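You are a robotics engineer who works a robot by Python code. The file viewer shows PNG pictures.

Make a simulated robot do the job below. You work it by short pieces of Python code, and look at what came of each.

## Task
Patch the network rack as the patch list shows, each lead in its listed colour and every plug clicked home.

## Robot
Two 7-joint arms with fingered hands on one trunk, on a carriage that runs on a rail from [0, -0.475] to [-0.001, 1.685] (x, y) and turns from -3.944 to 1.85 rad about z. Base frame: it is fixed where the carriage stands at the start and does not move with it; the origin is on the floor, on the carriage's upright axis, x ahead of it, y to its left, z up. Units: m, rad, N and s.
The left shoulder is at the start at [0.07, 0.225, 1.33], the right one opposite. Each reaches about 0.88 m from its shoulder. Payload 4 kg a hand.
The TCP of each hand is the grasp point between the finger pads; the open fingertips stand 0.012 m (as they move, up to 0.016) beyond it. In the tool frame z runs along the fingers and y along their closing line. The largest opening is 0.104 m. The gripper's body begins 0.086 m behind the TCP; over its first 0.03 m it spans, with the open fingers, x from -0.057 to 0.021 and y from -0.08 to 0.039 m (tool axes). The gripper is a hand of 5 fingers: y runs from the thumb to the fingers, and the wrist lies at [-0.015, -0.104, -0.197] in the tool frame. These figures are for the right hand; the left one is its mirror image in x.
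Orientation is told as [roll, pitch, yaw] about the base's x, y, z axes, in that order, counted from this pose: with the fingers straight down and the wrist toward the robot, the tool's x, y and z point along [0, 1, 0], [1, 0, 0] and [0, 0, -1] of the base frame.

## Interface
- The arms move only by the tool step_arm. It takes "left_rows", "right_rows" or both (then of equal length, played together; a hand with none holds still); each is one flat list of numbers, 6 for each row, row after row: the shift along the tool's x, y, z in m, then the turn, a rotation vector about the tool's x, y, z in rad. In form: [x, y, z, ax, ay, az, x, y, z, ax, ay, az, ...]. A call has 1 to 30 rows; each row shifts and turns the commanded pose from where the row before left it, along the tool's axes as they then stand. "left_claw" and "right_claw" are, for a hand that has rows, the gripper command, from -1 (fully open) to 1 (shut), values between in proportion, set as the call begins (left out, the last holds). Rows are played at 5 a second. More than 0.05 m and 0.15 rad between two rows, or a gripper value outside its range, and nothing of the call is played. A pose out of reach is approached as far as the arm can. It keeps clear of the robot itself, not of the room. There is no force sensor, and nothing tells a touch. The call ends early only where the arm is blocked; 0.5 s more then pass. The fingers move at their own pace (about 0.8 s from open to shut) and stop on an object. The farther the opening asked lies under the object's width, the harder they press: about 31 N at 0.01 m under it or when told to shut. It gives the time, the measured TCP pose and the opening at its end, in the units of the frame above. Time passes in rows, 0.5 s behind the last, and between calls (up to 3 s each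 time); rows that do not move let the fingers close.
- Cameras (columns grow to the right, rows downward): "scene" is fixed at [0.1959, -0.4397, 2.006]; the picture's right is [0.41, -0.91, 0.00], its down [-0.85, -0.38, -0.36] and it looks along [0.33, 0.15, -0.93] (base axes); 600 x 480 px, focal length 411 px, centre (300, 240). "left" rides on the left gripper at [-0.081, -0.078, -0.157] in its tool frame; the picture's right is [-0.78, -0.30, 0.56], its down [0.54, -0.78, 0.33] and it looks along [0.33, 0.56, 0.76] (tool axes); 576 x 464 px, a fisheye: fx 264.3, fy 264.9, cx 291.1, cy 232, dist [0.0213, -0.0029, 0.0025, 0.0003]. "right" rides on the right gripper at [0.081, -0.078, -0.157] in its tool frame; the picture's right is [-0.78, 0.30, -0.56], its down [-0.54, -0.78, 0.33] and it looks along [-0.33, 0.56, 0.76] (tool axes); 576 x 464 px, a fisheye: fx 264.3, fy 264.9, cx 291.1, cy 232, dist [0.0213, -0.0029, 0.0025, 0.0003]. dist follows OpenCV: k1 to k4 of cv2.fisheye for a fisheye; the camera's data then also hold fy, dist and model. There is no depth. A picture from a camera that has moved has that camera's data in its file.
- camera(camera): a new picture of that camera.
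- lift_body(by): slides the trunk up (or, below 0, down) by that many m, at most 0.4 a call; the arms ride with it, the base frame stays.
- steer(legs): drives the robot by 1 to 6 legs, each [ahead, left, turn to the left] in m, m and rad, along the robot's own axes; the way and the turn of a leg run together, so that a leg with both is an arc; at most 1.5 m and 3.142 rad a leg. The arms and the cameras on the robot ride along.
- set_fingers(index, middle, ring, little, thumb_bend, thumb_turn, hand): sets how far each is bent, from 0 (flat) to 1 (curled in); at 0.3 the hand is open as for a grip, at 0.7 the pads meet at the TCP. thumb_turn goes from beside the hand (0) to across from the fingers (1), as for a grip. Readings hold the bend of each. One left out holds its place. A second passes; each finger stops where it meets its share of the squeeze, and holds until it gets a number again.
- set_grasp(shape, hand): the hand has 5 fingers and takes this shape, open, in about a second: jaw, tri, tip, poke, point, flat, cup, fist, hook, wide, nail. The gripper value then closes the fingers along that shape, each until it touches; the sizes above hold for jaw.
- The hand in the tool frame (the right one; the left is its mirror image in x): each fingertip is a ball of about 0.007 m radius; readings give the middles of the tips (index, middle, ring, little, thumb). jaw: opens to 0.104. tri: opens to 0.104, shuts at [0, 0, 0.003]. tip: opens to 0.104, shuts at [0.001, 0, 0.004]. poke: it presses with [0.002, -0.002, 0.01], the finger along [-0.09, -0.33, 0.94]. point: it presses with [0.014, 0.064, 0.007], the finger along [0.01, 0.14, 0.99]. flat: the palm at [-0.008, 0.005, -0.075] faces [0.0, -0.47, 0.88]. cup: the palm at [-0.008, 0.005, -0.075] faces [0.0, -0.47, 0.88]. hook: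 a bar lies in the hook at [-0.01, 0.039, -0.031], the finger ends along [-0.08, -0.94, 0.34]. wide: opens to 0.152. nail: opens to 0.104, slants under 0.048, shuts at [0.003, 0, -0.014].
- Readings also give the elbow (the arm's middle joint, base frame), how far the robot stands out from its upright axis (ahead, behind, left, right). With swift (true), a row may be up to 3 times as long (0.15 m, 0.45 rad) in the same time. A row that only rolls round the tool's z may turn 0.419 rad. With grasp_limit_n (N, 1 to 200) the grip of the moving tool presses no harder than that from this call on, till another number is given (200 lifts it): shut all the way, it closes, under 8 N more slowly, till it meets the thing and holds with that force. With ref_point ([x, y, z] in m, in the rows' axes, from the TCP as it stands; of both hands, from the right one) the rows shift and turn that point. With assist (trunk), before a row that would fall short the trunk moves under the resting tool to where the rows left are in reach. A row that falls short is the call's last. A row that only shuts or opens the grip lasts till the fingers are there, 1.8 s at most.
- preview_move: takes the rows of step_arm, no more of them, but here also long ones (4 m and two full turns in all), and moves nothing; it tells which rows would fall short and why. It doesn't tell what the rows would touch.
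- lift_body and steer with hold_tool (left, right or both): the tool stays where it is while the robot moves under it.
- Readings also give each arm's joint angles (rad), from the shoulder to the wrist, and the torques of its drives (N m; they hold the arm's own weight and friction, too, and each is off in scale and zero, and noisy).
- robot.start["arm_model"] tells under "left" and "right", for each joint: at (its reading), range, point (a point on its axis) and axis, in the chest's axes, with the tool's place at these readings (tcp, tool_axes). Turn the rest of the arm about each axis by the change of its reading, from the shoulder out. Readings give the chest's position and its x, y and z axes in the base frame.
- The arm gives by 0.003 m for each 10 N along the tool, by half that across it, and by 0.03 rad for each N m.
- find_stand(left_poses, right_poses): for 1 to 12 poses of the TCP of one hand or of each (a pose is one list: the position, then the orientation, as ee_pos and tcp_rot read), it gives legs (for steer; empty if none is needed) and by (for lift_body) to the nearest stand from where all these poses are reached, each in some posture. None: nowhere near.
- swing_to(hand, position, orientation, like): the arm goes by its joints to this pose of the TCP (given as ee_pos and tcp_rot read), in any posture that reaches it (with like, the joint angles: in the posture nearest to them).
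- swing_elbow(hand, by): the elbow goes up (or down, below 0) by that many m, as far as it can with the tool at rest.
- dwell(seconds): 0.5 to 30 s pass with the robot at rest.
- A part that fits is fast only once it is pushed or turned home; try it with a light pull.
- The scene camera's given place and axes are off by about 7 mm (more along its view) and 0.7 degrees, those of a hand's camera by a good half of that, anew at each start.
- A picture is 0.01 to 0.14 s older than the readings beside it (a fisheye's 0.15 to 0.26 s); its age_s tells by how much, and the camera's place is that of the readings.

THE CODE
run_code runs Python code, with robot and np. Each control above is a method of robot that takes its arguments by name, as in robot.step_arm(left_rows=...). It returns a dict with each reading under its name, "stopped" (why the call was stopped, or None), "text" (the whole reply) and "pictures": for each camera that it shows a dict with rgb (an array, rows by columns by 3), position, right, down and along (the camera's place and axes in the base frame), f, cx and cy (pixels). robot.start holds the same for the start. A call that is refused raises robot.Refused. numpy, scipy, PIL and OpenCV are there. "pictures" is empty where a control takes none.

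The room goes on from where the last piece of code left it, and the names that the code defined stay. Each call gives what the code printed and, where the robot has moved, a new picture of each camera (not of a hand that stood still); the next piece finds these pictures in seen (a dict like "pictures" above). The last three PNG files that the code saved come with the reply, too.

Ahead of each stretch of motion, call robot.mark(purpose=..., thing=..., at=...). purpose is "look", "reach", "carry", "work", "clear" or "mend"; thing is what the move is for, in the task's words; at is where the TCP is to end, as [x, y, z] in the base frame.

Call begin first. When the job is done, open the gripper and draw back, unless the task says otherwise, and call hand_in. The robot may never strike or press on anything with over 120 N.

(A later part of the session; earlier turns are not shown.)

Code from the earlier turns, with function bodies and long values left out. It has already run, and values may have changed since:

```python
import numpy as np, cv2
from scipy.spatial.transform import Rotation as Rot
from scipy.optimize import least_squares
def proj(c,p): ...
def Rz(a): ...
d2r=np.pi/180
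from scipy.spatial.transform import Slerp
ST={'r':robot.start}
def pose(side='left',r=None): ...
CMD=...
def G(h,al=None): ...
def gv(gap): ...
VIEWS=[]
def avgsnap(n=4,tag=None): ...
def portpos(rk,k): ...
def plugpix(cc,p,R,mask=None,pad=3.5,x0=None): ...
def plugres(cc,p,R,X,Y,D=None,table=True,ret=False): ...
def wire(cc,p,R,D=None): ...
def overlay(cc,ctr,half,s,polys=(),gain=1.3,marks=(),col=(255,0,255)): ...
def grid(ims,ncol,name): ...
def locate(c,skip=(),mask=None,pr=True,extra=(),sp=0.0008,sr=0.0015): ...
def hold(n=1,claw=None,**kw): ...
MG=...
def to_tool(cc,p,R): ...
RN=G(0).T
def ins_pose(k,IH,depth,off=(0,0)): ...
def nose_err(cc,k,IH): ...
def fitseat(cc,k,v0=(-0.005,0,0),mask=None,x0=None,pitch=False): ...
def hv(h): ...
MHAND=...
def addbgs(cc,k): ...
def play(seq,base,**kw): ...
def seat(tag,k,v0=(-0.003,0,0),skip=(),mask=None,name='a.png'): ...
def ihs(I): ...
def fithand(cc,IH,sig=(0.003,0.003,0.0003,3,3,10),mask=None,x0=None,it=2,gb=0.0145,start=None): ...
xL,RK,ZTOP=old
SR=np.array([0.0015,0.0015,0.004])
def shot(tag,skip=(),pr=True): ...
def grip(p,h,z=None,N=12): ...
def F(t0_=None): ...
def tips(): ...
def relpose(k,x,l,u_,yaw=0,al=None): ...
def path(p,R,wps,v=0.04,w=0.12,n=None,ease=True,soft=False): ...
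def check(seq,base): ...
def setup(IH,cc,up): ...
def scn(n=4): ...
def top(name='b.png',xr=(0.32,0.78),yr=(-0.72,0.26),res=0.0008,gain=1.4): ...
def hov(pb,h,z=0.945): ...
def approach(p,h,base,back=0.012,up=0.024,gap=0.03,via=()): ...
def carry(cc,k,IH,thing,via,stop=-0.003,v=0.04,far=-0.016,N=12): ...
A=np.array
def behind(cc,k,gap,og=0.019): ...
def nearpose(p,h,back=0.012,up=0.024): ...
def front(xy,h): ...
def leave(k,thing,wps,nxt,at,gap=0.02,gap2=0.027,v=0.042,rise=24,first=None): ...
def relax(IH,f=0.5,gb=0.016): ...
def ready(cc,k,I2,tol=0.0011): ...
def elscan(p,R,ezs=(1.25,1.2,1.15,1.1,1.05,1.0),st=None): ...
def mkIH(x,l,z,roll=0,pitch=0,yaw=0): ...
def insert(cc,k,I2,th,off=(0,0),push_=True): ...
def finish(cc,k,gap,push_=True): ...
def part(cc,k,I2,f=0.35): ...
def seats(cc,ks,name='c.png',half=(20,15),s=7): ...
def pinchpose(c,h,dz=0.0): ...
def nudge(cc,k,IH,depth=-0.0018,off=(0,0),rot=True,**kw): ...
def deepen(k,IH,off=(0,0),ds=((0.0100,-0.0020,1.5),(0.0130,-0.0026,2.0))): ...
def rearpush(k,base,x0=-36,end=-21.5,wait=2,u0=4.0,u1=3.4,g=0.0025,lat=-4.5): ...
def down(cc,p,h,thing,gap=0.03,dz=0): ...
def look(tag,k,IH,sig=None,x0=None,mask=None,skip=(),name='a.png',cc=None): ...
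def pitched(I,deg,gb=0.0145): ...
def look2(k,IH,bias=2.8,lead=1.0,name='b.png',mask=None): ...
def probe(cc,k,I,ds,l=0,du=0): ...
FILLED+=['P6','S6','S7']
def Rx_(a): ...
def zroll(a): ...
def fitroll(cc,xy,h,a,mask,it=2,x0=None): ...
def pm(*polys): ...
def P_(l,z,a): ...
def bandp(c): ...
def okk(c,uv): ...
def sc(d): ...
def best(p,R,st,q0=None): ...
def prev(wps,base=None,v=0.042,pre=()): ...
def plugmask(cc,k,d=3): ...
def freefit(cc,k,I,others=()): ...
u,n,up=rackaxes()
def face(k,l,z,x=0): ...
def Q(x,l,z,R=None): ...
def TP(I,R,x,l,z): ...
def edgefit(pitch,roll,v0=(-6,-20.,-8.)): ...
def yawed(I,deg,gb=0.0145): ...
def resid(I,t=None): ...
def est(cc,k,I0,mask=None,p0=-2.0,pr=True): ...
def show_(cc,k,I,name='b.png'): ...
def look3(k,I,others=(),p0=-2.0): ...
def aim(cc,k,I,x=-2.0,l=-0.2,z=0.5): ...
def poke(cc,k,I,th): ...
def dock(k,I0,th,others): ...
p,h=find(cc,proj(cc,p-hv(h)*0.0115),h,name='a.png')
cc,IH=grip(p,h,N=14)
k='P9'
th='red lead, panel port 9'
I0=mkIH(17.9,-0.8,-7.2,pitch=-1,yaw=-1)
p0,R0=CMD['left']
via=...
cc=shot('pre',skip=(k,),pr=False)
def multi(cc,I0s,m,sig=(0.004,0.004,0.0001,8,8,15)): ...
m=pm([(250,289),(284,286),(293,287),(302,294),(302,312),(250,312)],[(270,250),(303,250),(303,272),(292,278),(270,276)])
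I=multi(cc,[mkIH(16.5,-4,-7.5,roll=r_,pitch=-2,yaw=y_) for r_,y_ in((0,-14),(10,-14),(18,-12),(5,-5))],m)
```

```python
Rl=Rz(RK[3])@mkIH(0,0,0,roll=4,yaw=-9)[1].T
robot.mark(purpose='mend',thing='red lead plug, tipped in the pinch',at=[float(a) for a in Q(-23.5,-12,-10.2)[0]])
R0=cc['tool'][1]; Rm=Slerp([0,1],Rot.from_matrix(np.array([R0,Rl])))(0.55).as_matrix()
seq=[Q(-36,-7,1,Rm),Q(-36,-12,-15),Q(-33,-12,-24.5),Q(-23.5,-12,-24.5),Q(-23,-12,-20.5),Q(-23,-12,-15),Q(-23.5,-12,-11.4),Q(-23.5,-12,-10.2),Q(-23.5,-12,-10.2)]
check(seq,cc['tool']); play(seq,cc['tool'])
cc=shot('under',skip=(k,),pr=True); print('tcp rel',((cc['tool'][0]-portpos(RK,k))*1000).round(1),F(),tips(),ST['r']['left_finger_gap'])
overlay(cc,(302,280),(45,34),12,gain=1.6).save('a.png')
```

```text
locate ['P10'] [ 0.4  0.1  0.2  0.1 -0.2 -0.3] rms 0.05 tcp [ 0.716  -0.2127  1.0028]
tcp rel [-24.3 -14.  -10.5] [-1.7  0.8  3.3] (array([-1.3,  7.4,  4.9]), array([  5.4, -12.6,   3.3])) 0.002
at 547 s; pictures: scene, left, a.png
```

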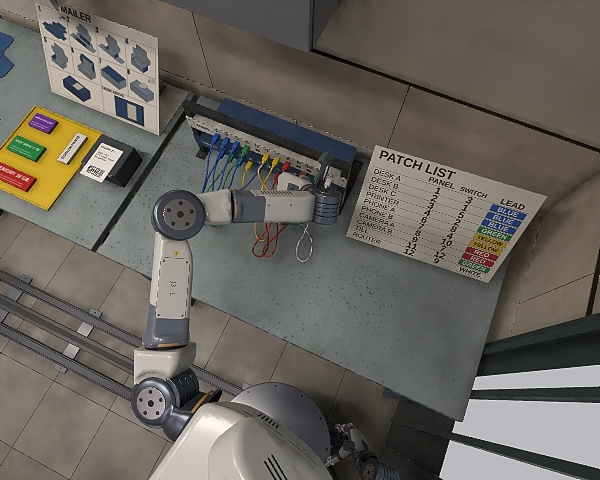

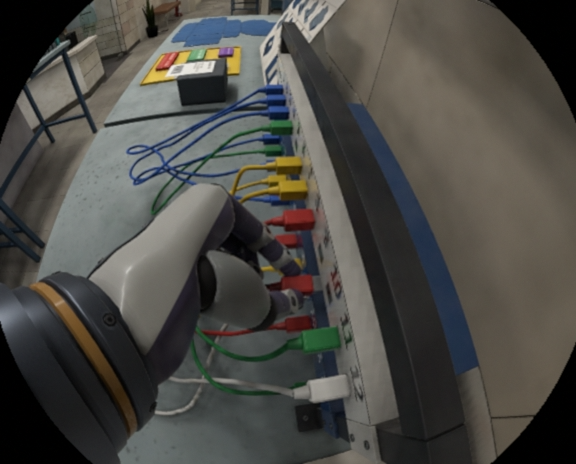

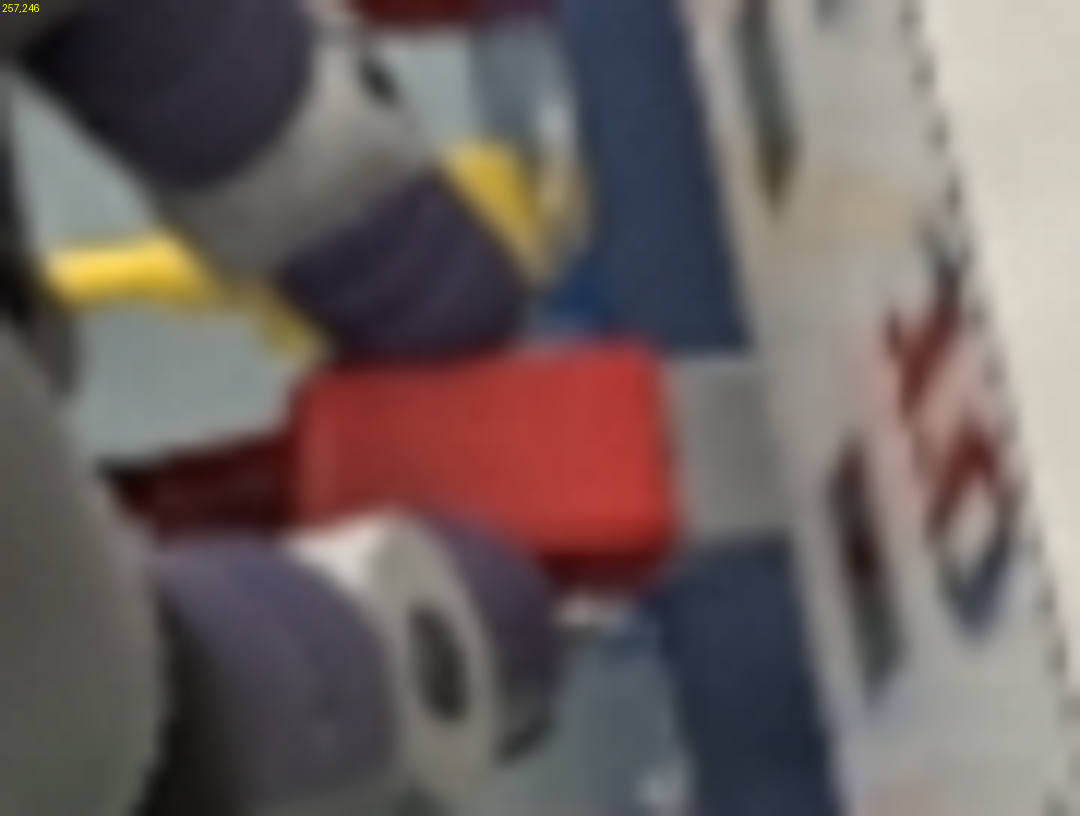

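```python
def plugobs(cc,kk,mask):
    P0=portpos(RK,kk)-n*0.0005; R=Rz(RK[3]); v=np.zeros(2); addbgs(cc,kk)
    for it in range(2):
        X,Y=plugpix(cc,P0+np.r_[v,0],R,mask,x0=-0.024)
        if len(X)<150: return None
        s=least_squares(lambda v:plugres(cc,P0+np.r_[v,0],R,X,Y,table=False),v,x_scale=1e-3,loss='soft_l1',max_nfev=12); v=s.x
    Pc=P0-n*0.010; return (kk,Pc,np.ravel(proj(cc,Pc+np.r_[v,0])),0.35),v,np.sqrt(np.mean(s.fun**2))
def locate2(c,ks=('P4','P6','P7','P8','P11','P12'),skip=(),pr=True):
    cc=locate(c,skip=tuple(FILLED)+tuple(skip),mask=MHAND,pr=False,sp=0.001,sr=SR); p_a=cc['tool'][0]; ex=[]
    for kk in ks:
        o=plugobs(cc,kk,MHAND)
        if o and np.abs(o[1]).max()<0.004: ex.append(o[0])
    cc=locate(c,skip=tuple(FILLED)+tuple(skip),mask=MHAND,pr=pr,extra=ex,sp=0.0012,sr=SR)
    if pr: print('   vs ports only',((cc['tool'][0]-p_a)*1000).round(1))
    return cc
import time
for i in (244,len(VIEWS)-3,len(VIEWS)-2,len(VIEWS)-1):
    t_=time.time(); c=locate2(VIEWS[i],skip=('P9',) if i>244 else ()); print(VIEWS[i]['tag'],((c['tool'][0]-portpos(RK,k))*1000).round(1),round(time.time()-t_,1))
cc=c
poly=proj(cc,A([face(k,l,-16.2) for l in np.linspace(30,-70,11)]+[face(k,-70,25),face(k,30,25)]))
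MU=pm(np.round(poly))|pm([(257,290),(282,289),(290,287),(299,290),(305,297),(311,295),(311,312),(257,312)],[(276,255),(303,255),(303,272),(294,278),(276,277)])
addbgs(cc,k); pt,Rt=cc['tool']; ims=[]
for pitch,roll in ((0,0),(4,0),(8,0),(-4,0),(2,-5),(2,5)):
    T,v,e=edgefit(pitch,roll,(-6,-15.,-2.)); I=to_tool(cc,*T); print(pitch,roll,v.round(1),round(e,3),ihs(I),'resid',np.round(resid(I),1),'tipz',((RN.T@(I[0]+I[1][:,0]*0.012))*1000).round(1))
    if (pitch,roll) in((0,0),(4,0),(2,-5),(2,5)): ims.append(overlay(cc,(302,284),(34,22),9,wire(cc,*T),gain=1.7))
grid(ims,2,'a.png')
```

```text
locate ['P5', 'P9', 'P10', 'P4', 'P6', 'P7', 'P8', 'P11', 'P12'] [-0.2 -0.5 -0.5 -0.1  0.1  0.7] rms 0.87 tcp [ 0.7123 -0.17    1.019 ]
   vs ports only [-0.2  0.   0.1]
chk [-28.   28.8   5.6] 1.0
  locate ['P5', 'P10', 'P4', 'P6', 'P7', 'P8', 'P11', 'P12'] [ 1.1 -0.9 -0.3 -0.2 -0.2 -0.5] rms 0.37 tcp [ 0.707  -0.1991  1.0208]
   vs ports only [ 0.1 -0.  -0.1]
pre [-33.3  -0.4   7.4] 0.9
  locate ['P5', 'P10', 'P4', 'P6', 'P7', 'P8', 'P11', 'P12'] [ 0.9 -0.8 -0.2 -0.1 -0.2  0.3] rms 0.5 tcp [ 0.7068 -0.1989  1.021 ]
   vs ports only [ 0.1  0.  -0.2]
pre [-33.5  -0.2   7.7] 0.9
  locate ['P10', 'P4', 'P6', 'P7', 'P8', 'P11', 'P12'] [ 0.6  0.5 -0.8 -0.5 -0.1 -1.4] rms 0.64 tcp [ 0.7163 -0.2125  1.0018]
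   vs ports only [ 0.2  0.2 -1. ]
under [-24.1 -13.7 -11.5] 0.8
0 0 [ -6.9 -16.7  -2.5] 0.576 [16.6 -5.2 -7.3] [  3.9   0.  -11.6] resid [ 0.6 15.7] tipz [28.3 -7.6 -7.4]
4 0 [ -7.2 -16.9  -0.9] 0.583 [16.2 -5.4 -6.8] [ 4.3  3.9 -9.9] resid [-0.2 15.5] tipz [28.  -7.5 -7.7]
8 0 [ -7.8 -17.6 -14.4] 1.058 [15.5 -6.1 -6.3] [  5.6   8.3 -23.3] resid [ 2.2 14.7] tipz [ 26.4 -10.7  -8.2]
-4 0 [ -6.5 -16.3  -4. ] 0.619 [17.  -4.9 -8.1] [  3.5  -3.9 -13.2] resid [ 1.4 15.8] tipz [28.6 -7.6 -7.3]
2 -5 [ -7.  -16.9  -2.2] 0.652 [16.4 -5.3 -7.5] [ -0.8   2.5 -11.2] resid [ 0.3 15.7] tipz [28.2 -7.7 -8. ]
2 5 [ -7.  -16.3  -1. ] 0.56 [16.5 -4.8 -7.5] [  9.1   1.5 -10.2] resid [ 0.5 15.7] tipz [28.3 -6.9 -8. ]
at 547 s; pictures: a.png
```

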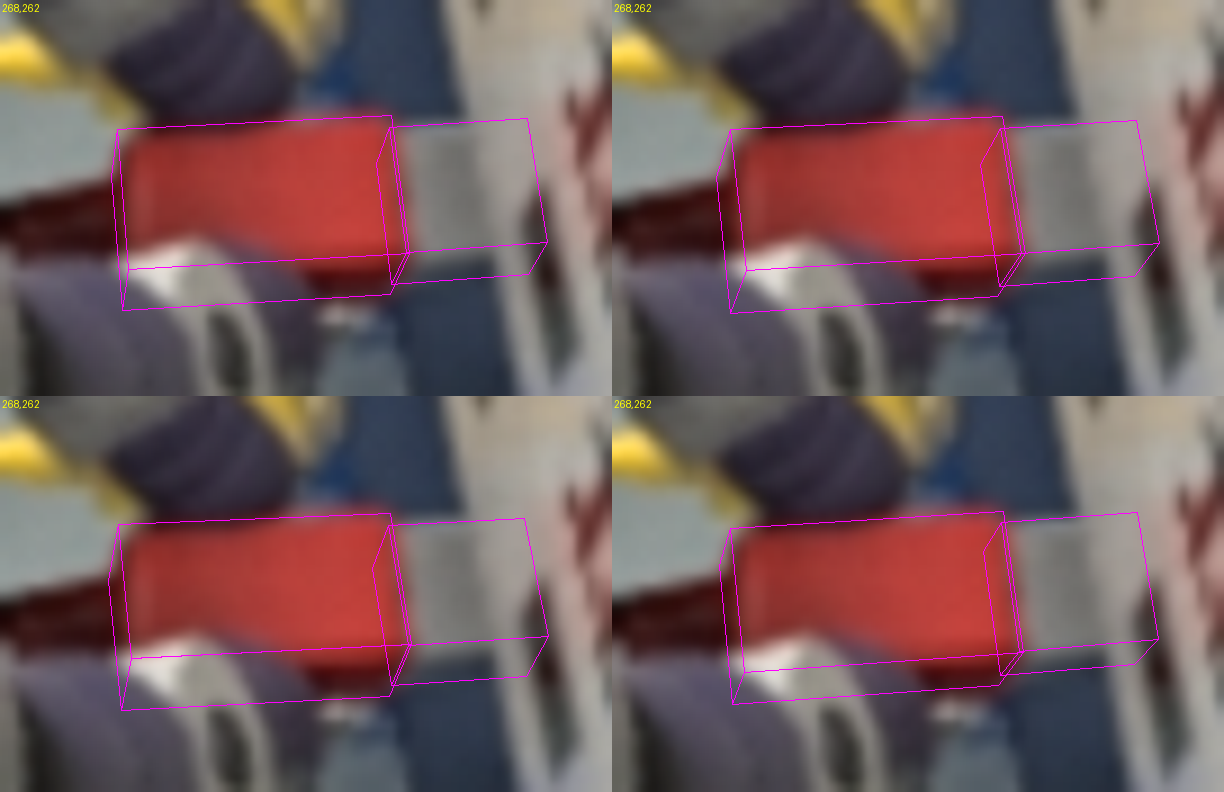

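```python
T,v,e=edgefit(0.5,2,(-6.9,-16.6,-2.)); Ie=to_tool(cc,*T); pt,Rt=cc['tool']; print(ihs(Ie))
tipz=lambda I:(RN.T@(I[0]+I[1][:,0]*0.012))[2]*1000
Ia=pitched(Ie,-2.0,0.0157); zt=tipz(Ia); Rh=Rot.from_rotvec([-1.0*d2r,0,0.5*d2r]).as_matrix()@Rt; print(zt)
base=(0.6*pt+0.4*CMD['left'][0],Rt)
robot.mark(purpose='carry',thing=th,at=[float(a) for a in ins_pose(k,Ia,0.012)[0]])
seq=[(base[0]-n*0.009-up*0.001,Rt),TP(Ia,Rh,-5,-12,-13),TP(Ia,Rh,-4.5,-3,-2.5),TP(Ia,Rh,-3.0,-0.4,0.3),TP(Ia,Rh,-2.8,-0.3,0.5)]
check(seq,base); play(seq,base); t_=time.time()
c=avgsnap(2,'pre'); c['old']=False; VIEWS.append(c); cc=locate2(c,ks=('P7','P8','P11'),skip=(k,)); addbgs(cc,k)
m=pm([(250,289),(282,288),(290,286),(299,289),(305,296),(305,312),(250,312)],[(276,255),(303,255),(303,272),(294,278),(276,277)])
I2,e,v=fithand(cc,Ia,(0.002,0.002,0.0001,2.5,0.2,10),mask=m,x0=-0.022,it=1)
r_,s_=resid(I2); z_rule=tipz(I2)+(r_-0.6)/0.47; z_use=0.7*zt+0.3*np.clip(z_rule,zt-2,zt+3)
I2=setup(I2,cc,(RN.T@I2[0])[2]*1000+z_use-tipz(I2)); I2b=pitched(I2,-0.6,0.0157); d,w=nose_err(cc,k,I2b)
print(ihs(I2),round(e,2),'z rule',round(z_rule,1),'use',round(z_use,1),'nose',(d*1000).round(1),(w/d2r).round(1),'tcp',((cc['tool'][0]-portpos(RK,k))*1000).round(1),tips(),round(time.time()-t_,1)); cpre=cc
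if e<1.4 and np.abs(d[1:]).max()<0.004 and d[0]<-0.0008 and np.abs(w).max()<7*d2r: cc,v=poke(cc,k,I2b,th)
show_(cpre,k,I2)
```

```text
[16.6 -5.1 -7.4] [  6.    0.3 -11.2]
-6.670818851290874
  locate ['P5', 'P10', 'P7', 'P8', 'P11'] [-0.3 -0.3  0.4 -0.1  0.  -0.1] rms 0.4 tcp [ 0.7074 -0.1961  1.0209]
   vs ports only [-0.2 -0.1  0.3]
[16.7 -5.  -6.9] [  5.6  -1.7 -11.2] 0.72 z rule -6.5 use -6.6 nose [-3.5 -0.3  1.6] [ 0.6 -2.1 -1.6] tcp [-32.9   2.7   7.6] (array([-1.3,  7.4,  4.9]), array([  5.4, -12.6,   3.3])) 3.0
  seat P9 gap mm 10.8 left 0.3 yaw -2.1 fit 0.98
  tcp rel port [-26.4   3.5   4.9] cmd [-25.3   2.9   5.9] tq [-1.3, -0.28, -0.06] gap 0.0
  F [ 3.  -0.7  1.4] (array([-1.5,  9.3,  5.4]), array([  5.5, -10. ,   2.5]))
at 550 s; pictures: scene, left, a.png, b.png
```

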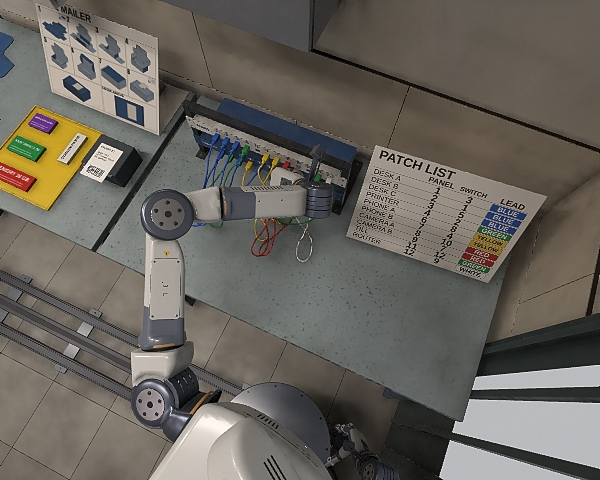

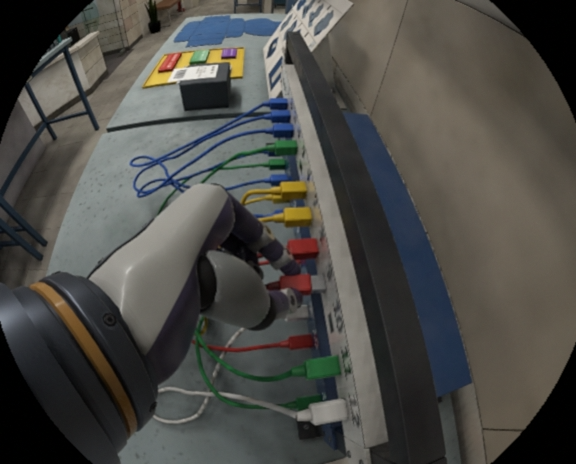

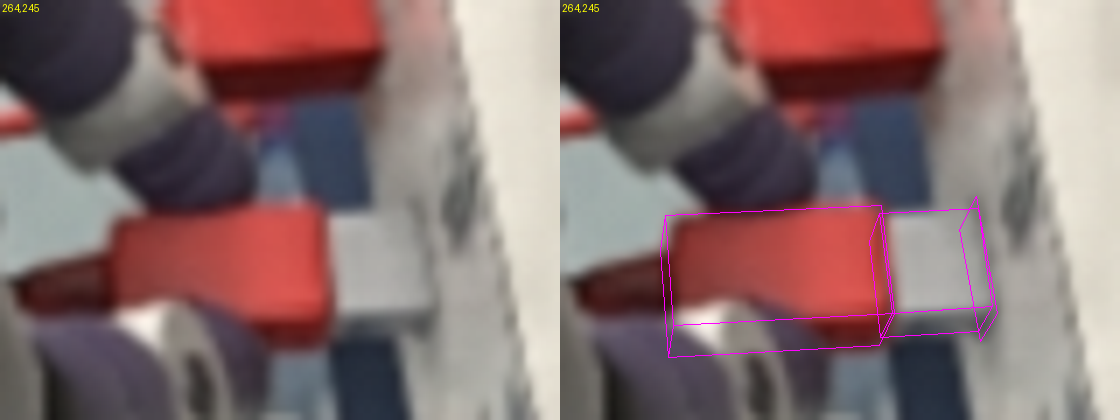

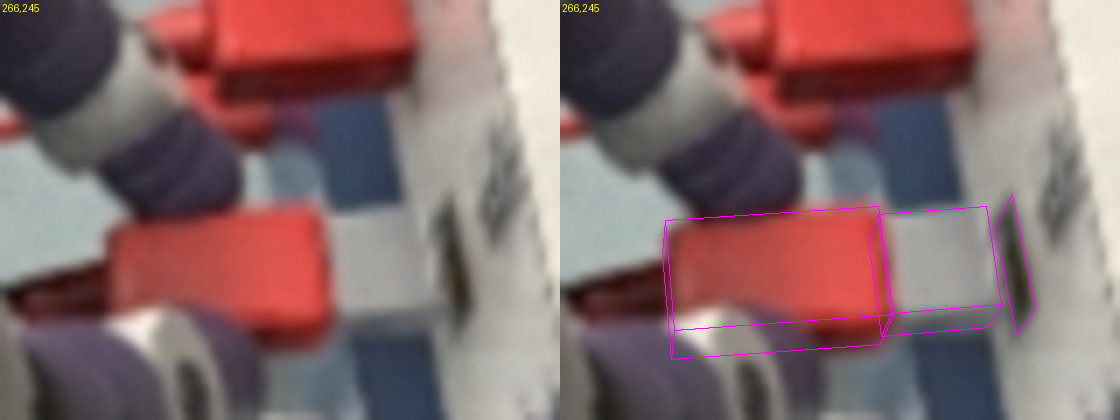

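```python
R=CMD['left'][1]
play([Q(-25.8,2.9,7.4,R),Q(-24.8,2.7,8.2,R),Q(-22.5,2.4,8.2,R)],CMD['left'])
cc,v=seat('enter',k,(-0.008,0,0)); print('  F',F(),tips())
```

```text
seat P9 gap mm 9.2 left 1.3 yaw -4.6 fit 0.89
  tcp rel port [-24.7   3.9   7.9] cmd [-22.5   2.4   8.2] tq [-1.45, -0.64, -0.07] gap 0.0012
  F [ 4.  -2.1  1.9] (array([-1.5,  9.3,  5.4]), array([  6.8, -10.6,   2.3]))
at 551 s; pictures: scene, left, a.png
```

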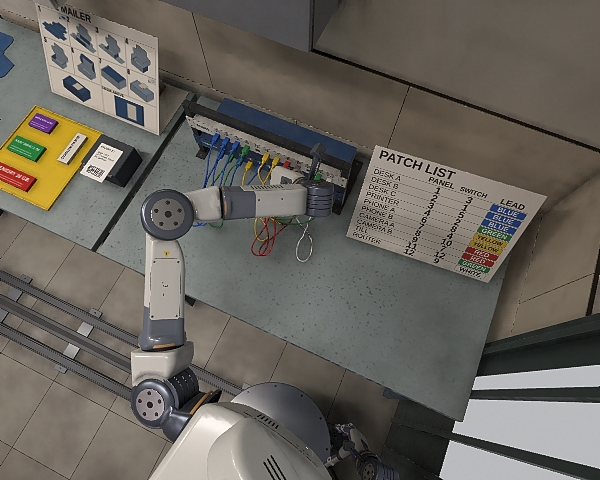

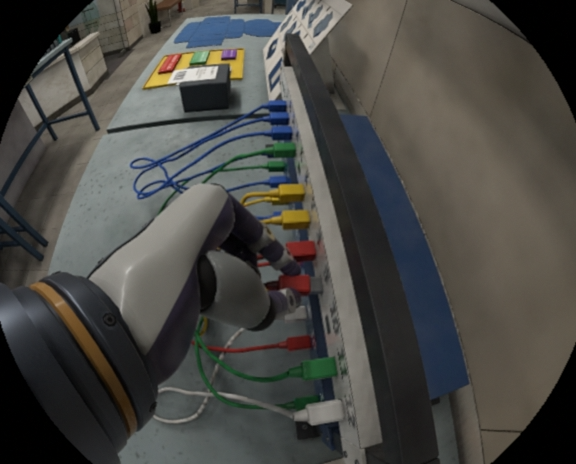

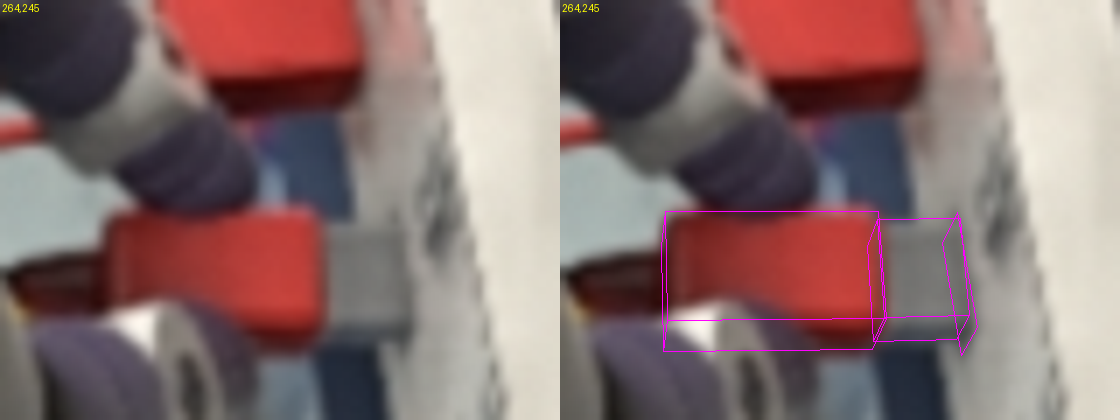

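```python
play([Q(-22,0.6,7.9,R),Q(-19.5,-0.2,7.6,R),Q(-17,-0.8,7.5,R)],CMD['left'],left_claw=1.0,grasp_limit_n=9)
cc,v=seat('deep',k,(-0.006,0,0)); print('  F',F(),tips())
```

```text
seat P9 gap mm 9.0 left 1.4 yaw -6.4 fit 1.12
  tcp rel port [-20.7   3.2   8.6] cmd [-17.   -0.8   7.5] tq [-1.63, -1.36, -0.1] gap 0.0001
  F [ 6.9 -3.8  0.9] (array([-2.4,  8.6,  4.7]), array([10.2, -9.6,  0.7]))
at 552 s; pictures: scene, left, a.png
```

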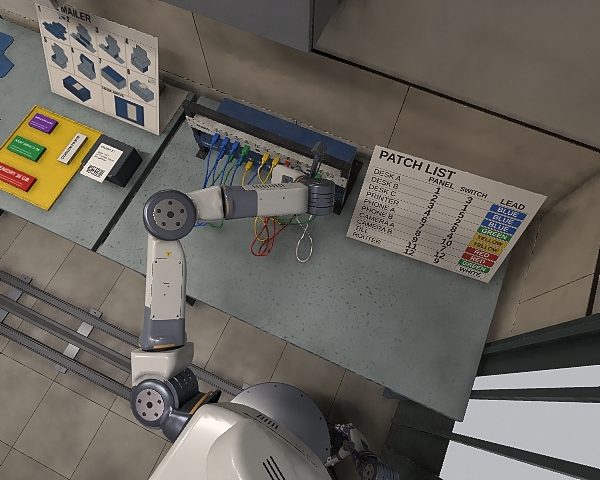

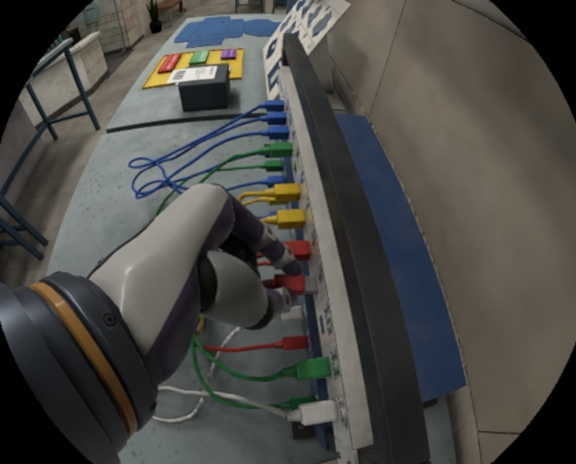

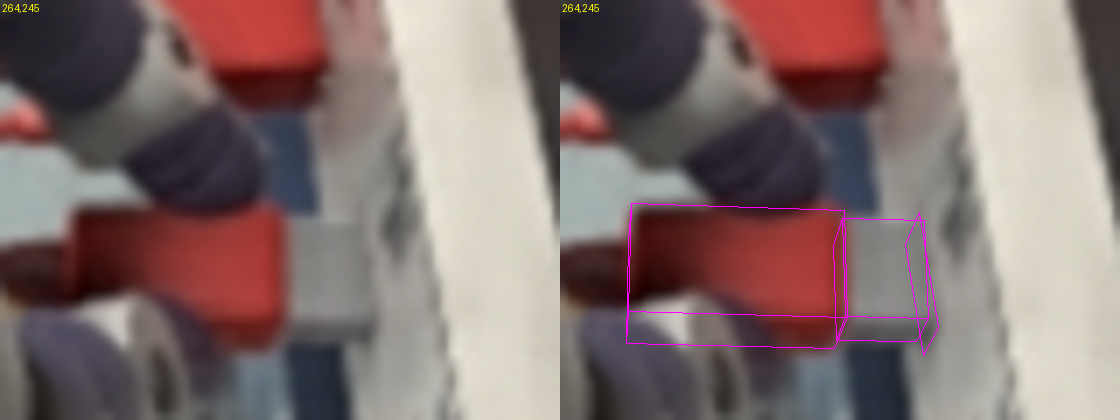

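```python
R2=Rz(2.5*d2r)@R
play([Q(-20,-2,8.2,R),Q(-20,-3.8,8.4,R2),Q(-18.5,-4.6,8.4,R2)],CMD['left'],left_claw=1.0,grasp_limit_n=5)
cc,v=seat('deep',k,(-0.007,0,0)); print('  F',F(),tips())
```

```text
seat P9 gap mm 7.5 left -1.2 yaw 9.9 fit 1.13
  tcp rel port [-20.2  -2.5  10. ] cmd [-18.5  -4.6   8.4] tq [-1.25, -0.6, -0.07] gap 0.0007
  F [ 2.7 -2.7  2.3] (array([-0.8, 10.2,  4.8]), array([  8.5, -11.4,   1.6]))
at 554 s; pictures: scene, left, a.png
```

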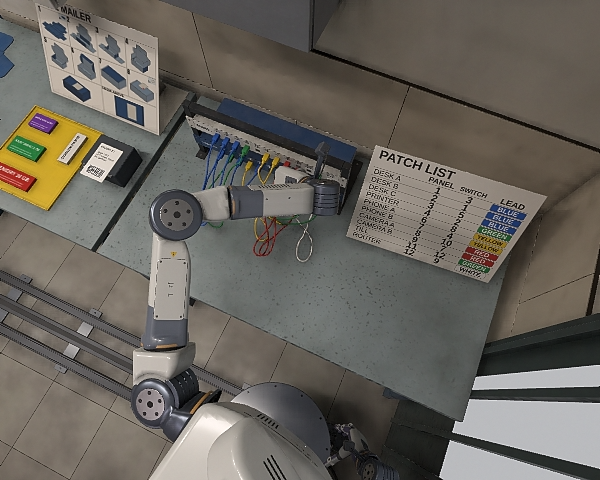

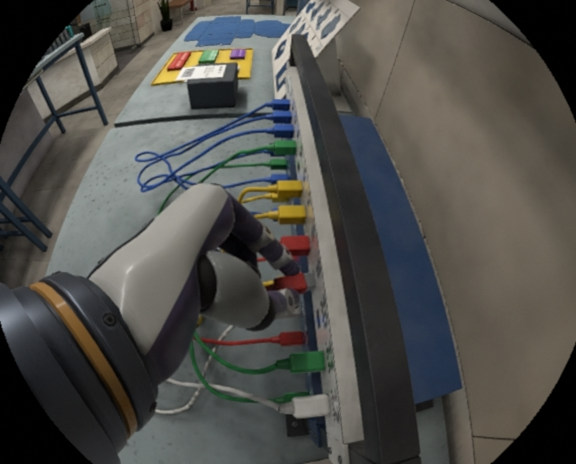

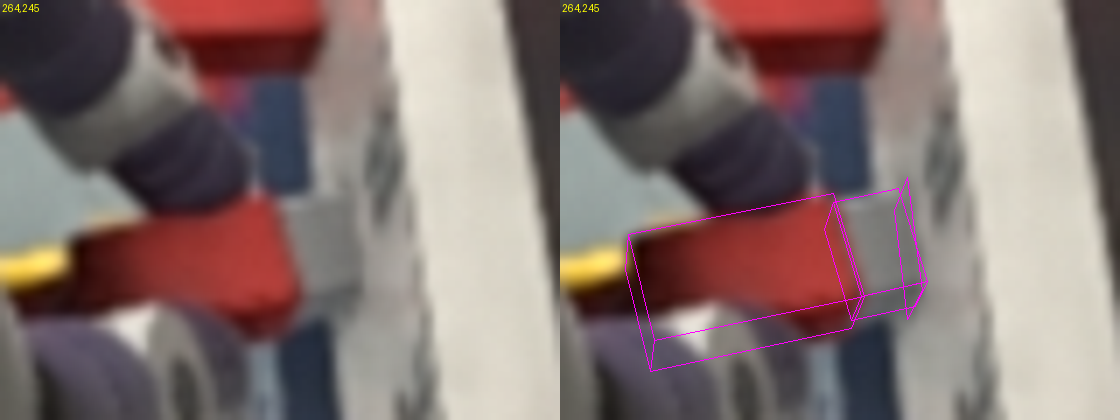

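```python
play([Q(-18,-2.6,7.8,R2),Q(-16.5,-1.6,7.4,R2),Q(-15,-1.8,7.2,R2)],CMD['left'])
cc,v=seat('deep',k,(-0.006,0,0)); print('  F',F(),tips())
```

```text
seat P9 gap mm 6.5 left -1.0 yaw 8.2 fit 1.10
  tcp rel port [-17.6  -0.7   7.5] cmd [-15.   -1.8   7.2] tq [-1.28, -0.83, -0.06] gap 0.0008
  F [ 4.3 -2.3  1. ] (array([-0.8, 10.2,  4.8]), array([  7.6, -10.7,   2. ]))
at 555 s; pictures: scene, left, a.png
```

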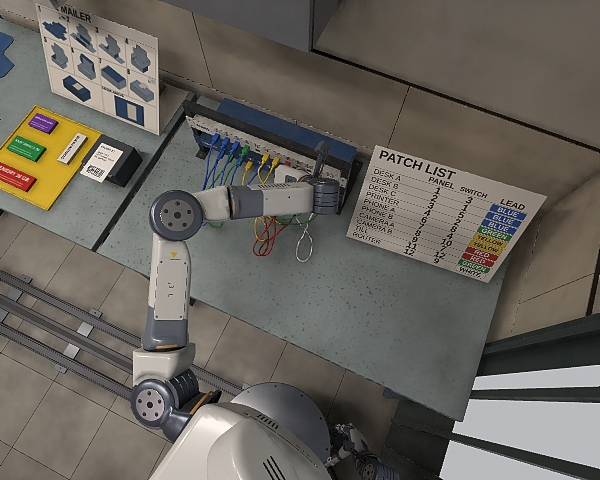

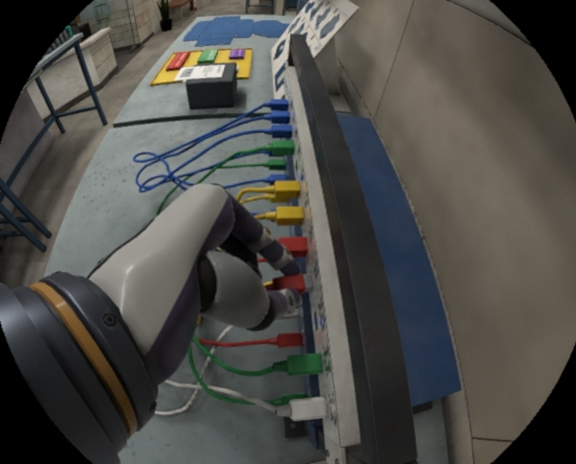

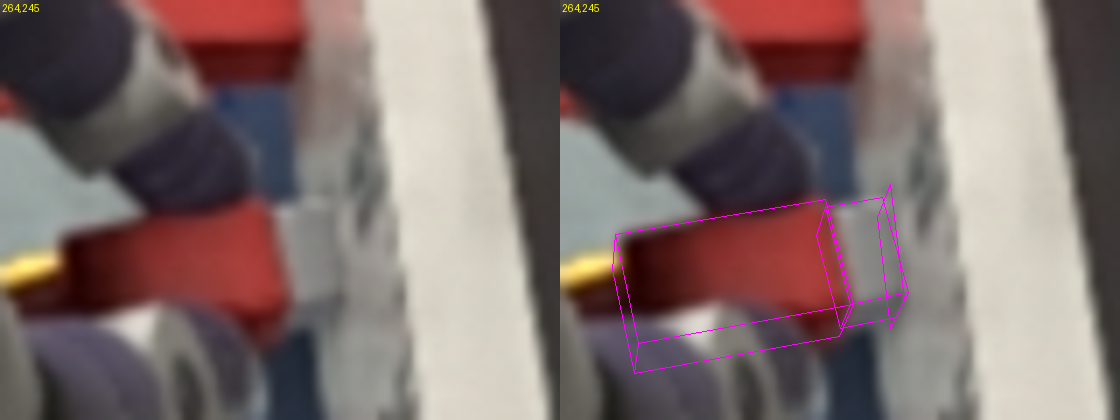

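```python
play([Q(-15,-0.2,7.3,R2),Q(-14.5,0.6,7.3,R2)],CMD['left'])
cc,v=seat('deep',k,(-0.006,0,0),name='b.png'); print('  F',F(),tips(),v)
if -v[0]<0.007 and abs(v[1])<0.0018: cc=finish(cc,k,-v[0])
```

```text
seat P9 gap mm 5.9 left -0.9 yaw 6.0 fit 0.93
  tcp rel port [-16.1  -0.1   7.1] cmd [-14.5   0.6   7.3] tq [-1.59, -0.63, -0.06] gap 0.0008
  F [ 5.8 -0.2  0.8] (array([-0.8,  8.9,  5.1]), array([  7.6, -10.7,   2. ])) [-0.00586642 -0.00091901  0.10392511]
  tcp rel port [-39.8   0.8   2.6] cmd [-40.9  -0.    4. ] F [-2.2  1.1  2.1] tips (array([-0.2, 17.6,  4. ]), array([ -0.3, -18.1,   3. ])) gap 0.0192 ports 3
  seat P9 gap mm 5.9 left -0.0 yaw 2.1 fit 1.34
  tcp rel port [-31.4  -2.3   6.8] cmd [-20.5  -4.5   3.4] F [21.6 -4.5 -0.7] tips (array([-0.7, 11.1,  4.2]), array([ 1.6, -8.4,  2.3])) gap 0.0014 ports 2
  seat P9 gap mm 0.3 left 0.2 yaw -1.1 fit 0.74
at 559 s; pictures: scene, left, b.png, a.png
```

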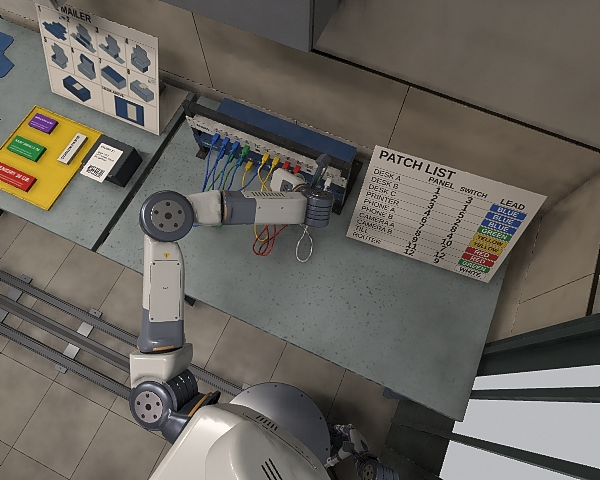

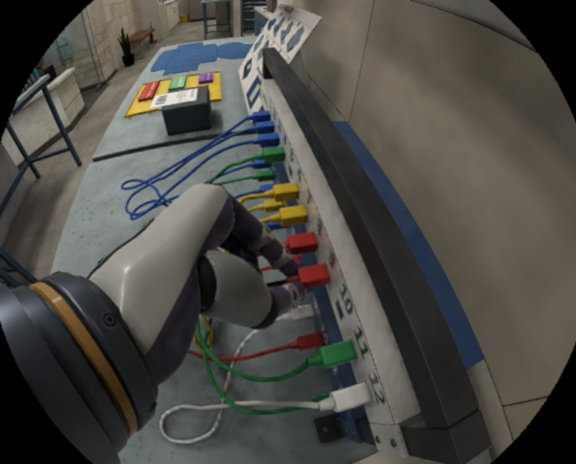

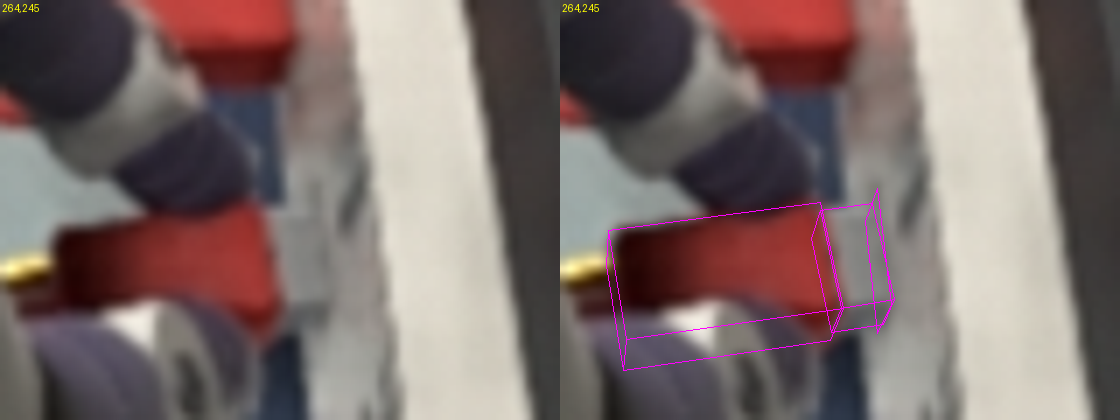

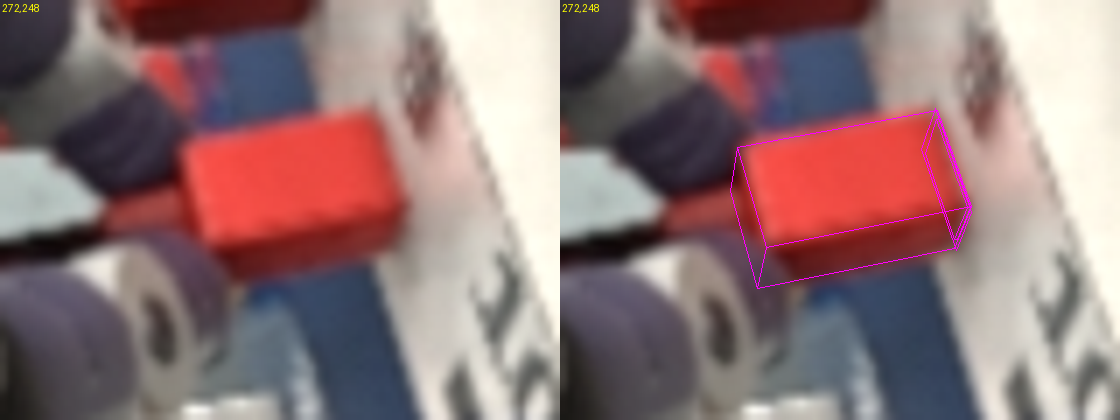

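```python
FILLED.append('P9'); print(len(FILLED),sorted(FILLED))
cc=locate2(VIEWS[-1])
for kk in ('P1','P2','P3','P4','P6','P7','P8','P9','P11','P12','S10'):
    addbgs(cc,kk); fitseat(cc,kk,(-0.001,0,0),mask=MG if kk=='P9' else MHAND)
seats(cc,['P1','P2','P3','P4','P11','P12'],half=(22,13),s=8,name='c.png')
pt,Rt=cc['tool']; Cc=Rt.T@(A(cc['position'])-pt); ax={a:Rt.T@A(cc[a]) for a in('right','down','along')}
def vcam(p,R):
    c=dict(cc); c['position']=p+R@Cc
    for a in ax: c[a]=R@ax[a]
    return c
Pp=A([portpos(RK,kk)-n*0.01 for kk in FILLED]); MH=cv2.dilate(MHAND.astype(np.uint8),np.ones((15,15),np.uint8))>0; res_=[]
for x in (0.50,0.54,0.58):
  for y in (-0.25,-0.2,-0.15,-0.1,-0.05,0):
    for z in (1.0,1.03,1.06):
      for hh in (-30,-20,-10,0,10):
        c=vcam(A([x,y,z]),G(hh)); uv=proj(c,Pp); q=np.round(uv).astype(int)
        ok=(np.hypot(uv[:,0]-291,uv[:,1]-232)<285)&(q[:,1]>12)&(q[:,1]<452)&(q[:,0]>12)&(q[:,0]<564)
        if ok.all() and not MH[q[:,1],q[:,0]].any():
            sens=np.linalg.norm(proj(c,Pp-n*0.001)-uv,axis=1); res_.append((round(sens.min(),2),x,y,z,hh))
print(sorted(res_)[::-1][:12],len(res_))
```

```text
20 ['P1', 'P11', 'P12', 'P2', 'P3', 'P4', 'P6', 'P7', 'P8', 'P9', 'S1', 'S10', 'S12', 'S2', 'S3', 'S4', 'S5', 'S7', 'S8', 'S9']
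  locate ['P5', 'P10', 'P4', 'P6', 'P7', 'P8', 'P11', 'P12'] [ 0.1 -0.  -0.3  0.5 -0.   0. ] rms 0.95 tcp [ 0.7091 -0.201   1.0194]
   vs ports only [ 0.2  0.1 -0.8]
  seat P1 gap mm 0.9 left 0.5 yaw 5.1 fit 2.48
  seat P2 gap mm 1.0 left -0.6 yaw 2.6 fit 2.85
  seat P3 gap mm 0.6 left -1.0 yaw -0.2 fit 2.55
  seat P4 gap mm 1.0 left -1.0 yaw -2.7 fit 2.68
  seat P6 gap mm 0.5 left -0.1 yaw -0.2 fit 2.82
  seat P7 gap mm 0.8 left -0.3 yaw -2.5 fit 1.78
  seat P8 gap mm 1.0 left 0.2 yaw -1.7 fit 0.85
  seat P9 gap mm 0.2 left -0.1 yaw -1.1 fit 0.75
  seat P11 gap mm 0.3 left -0.2 yaw -1.7 fit 1.15
  seat P12 gap mm 0.5 left 0.3 yaw 1.1 fit 1.50
  seat S10 gap mm 0.3 left 0.2 yaw 0.4 fit 1.00
[(np.float64(0.58), 0.58, -0.1, 1.0, -20), (np.float64(0.58), 0.58, -0.15, 1.0, 0), (np.float64(0.57), 0.58, -0.1, 1.03, -10), (np.float64(0.57), 0.58, -0.1, 1.0, -30), (np.float64(0.57), 0.58, -0.15, 1.03, 10), (np.float64(0.56), 0.58, -0.05, 1.06, -20), (np.float64(0.56), 0.58, -0.05, 1.03, -30), (np.float64(0.56), 0.58, -0.1, 1.06, 0), (np.float64(0.56), 0.58, -0.1, 1.03, -20), (np.float64(0.56), 0.58, -0.15, 1.0, -10), (np.float64(0.55), 0.58, -0.05, 1.06, -30), (np.float64(0.55), 0.58, -0.1, 1.06, -10)] 167
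at 559 s; pictures: c.png
```

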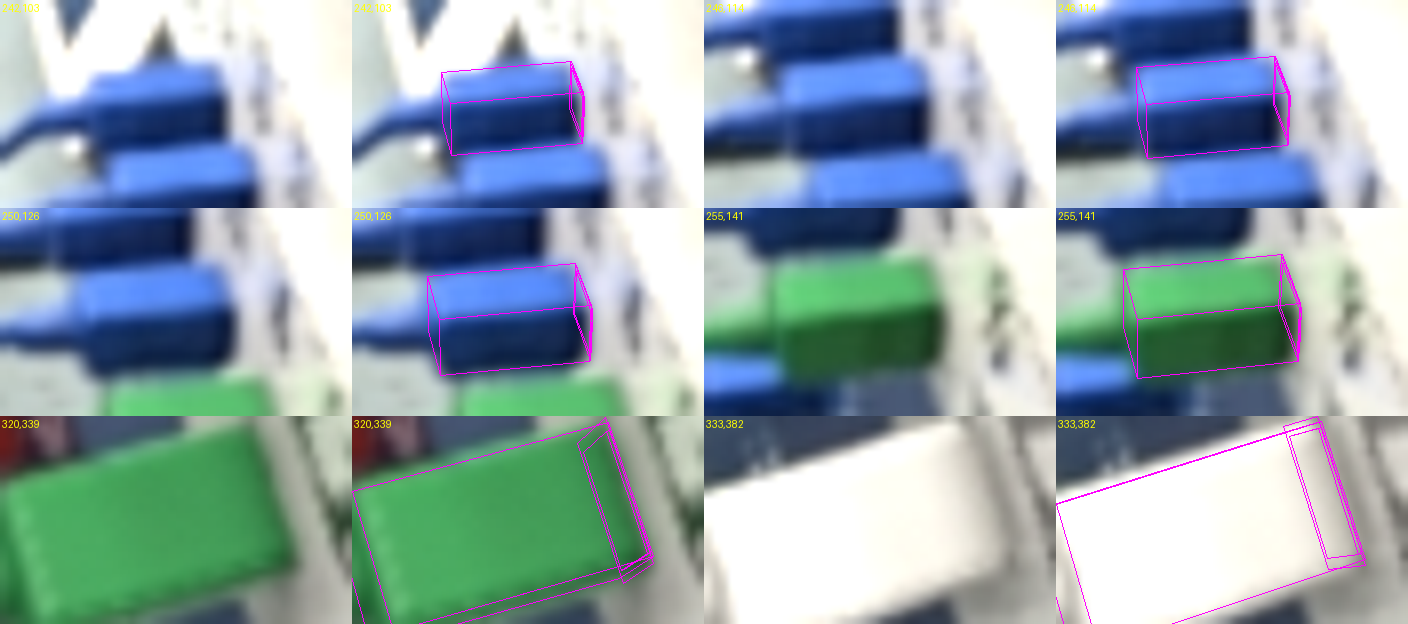

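```python
pe=A([0.55,-0.125,1.07])
s0=[relpose(k,-33,-0.5,3.5,3),relpose(k,-37,0,4.5,3),relpose(k,-41,0,14,3),relpose(k,-52,2,32,3)]
seq=path(*s0[-1],[(A([0.63,-0.17,1.068]),G(0)),(pe,G(-5))],v=0.04,w=0.12,soft=True); check(s0+seq,CMD['left'])
robot.mark(purpose='clear',thing='red lead',at=[float(a) for a in pe])
play(s0,CMD['left'],left_claw=gv(0.02),grasp_limit_n=12)
r=play(seq+[seq[-1]],CMD['left'],left_claw=-1.0)
c=avgsnap(8,'final'); c['old']=False; VIEWS.append(c); cc=locate(c,skip=tuple(FILLED),mask=MHAND,sp=0.001,sr=SR)
overlay(cc,(370,240),(150,200),3,gain=1.3).save('a.png')
seats(cc,['S1','S2','S3','S4','S5','S7','S8','S9','S10','S12'],half=(18,13),s=9,name='c.png')
top('b.png',xr=(0.42,0.88),yr=(-0.42,0.24),res=0.00055)
```

```text
locate ['P5', 'P10', 'S6', 'S11'] [ 1.4 -1.2 -0.2  0.  -0.3 -4.2] rms 3.34 tcp [ 0.5501 -0.1263  1.0716]
at 562 s; pictures: scene, left, a.png, c.png, b.png
```

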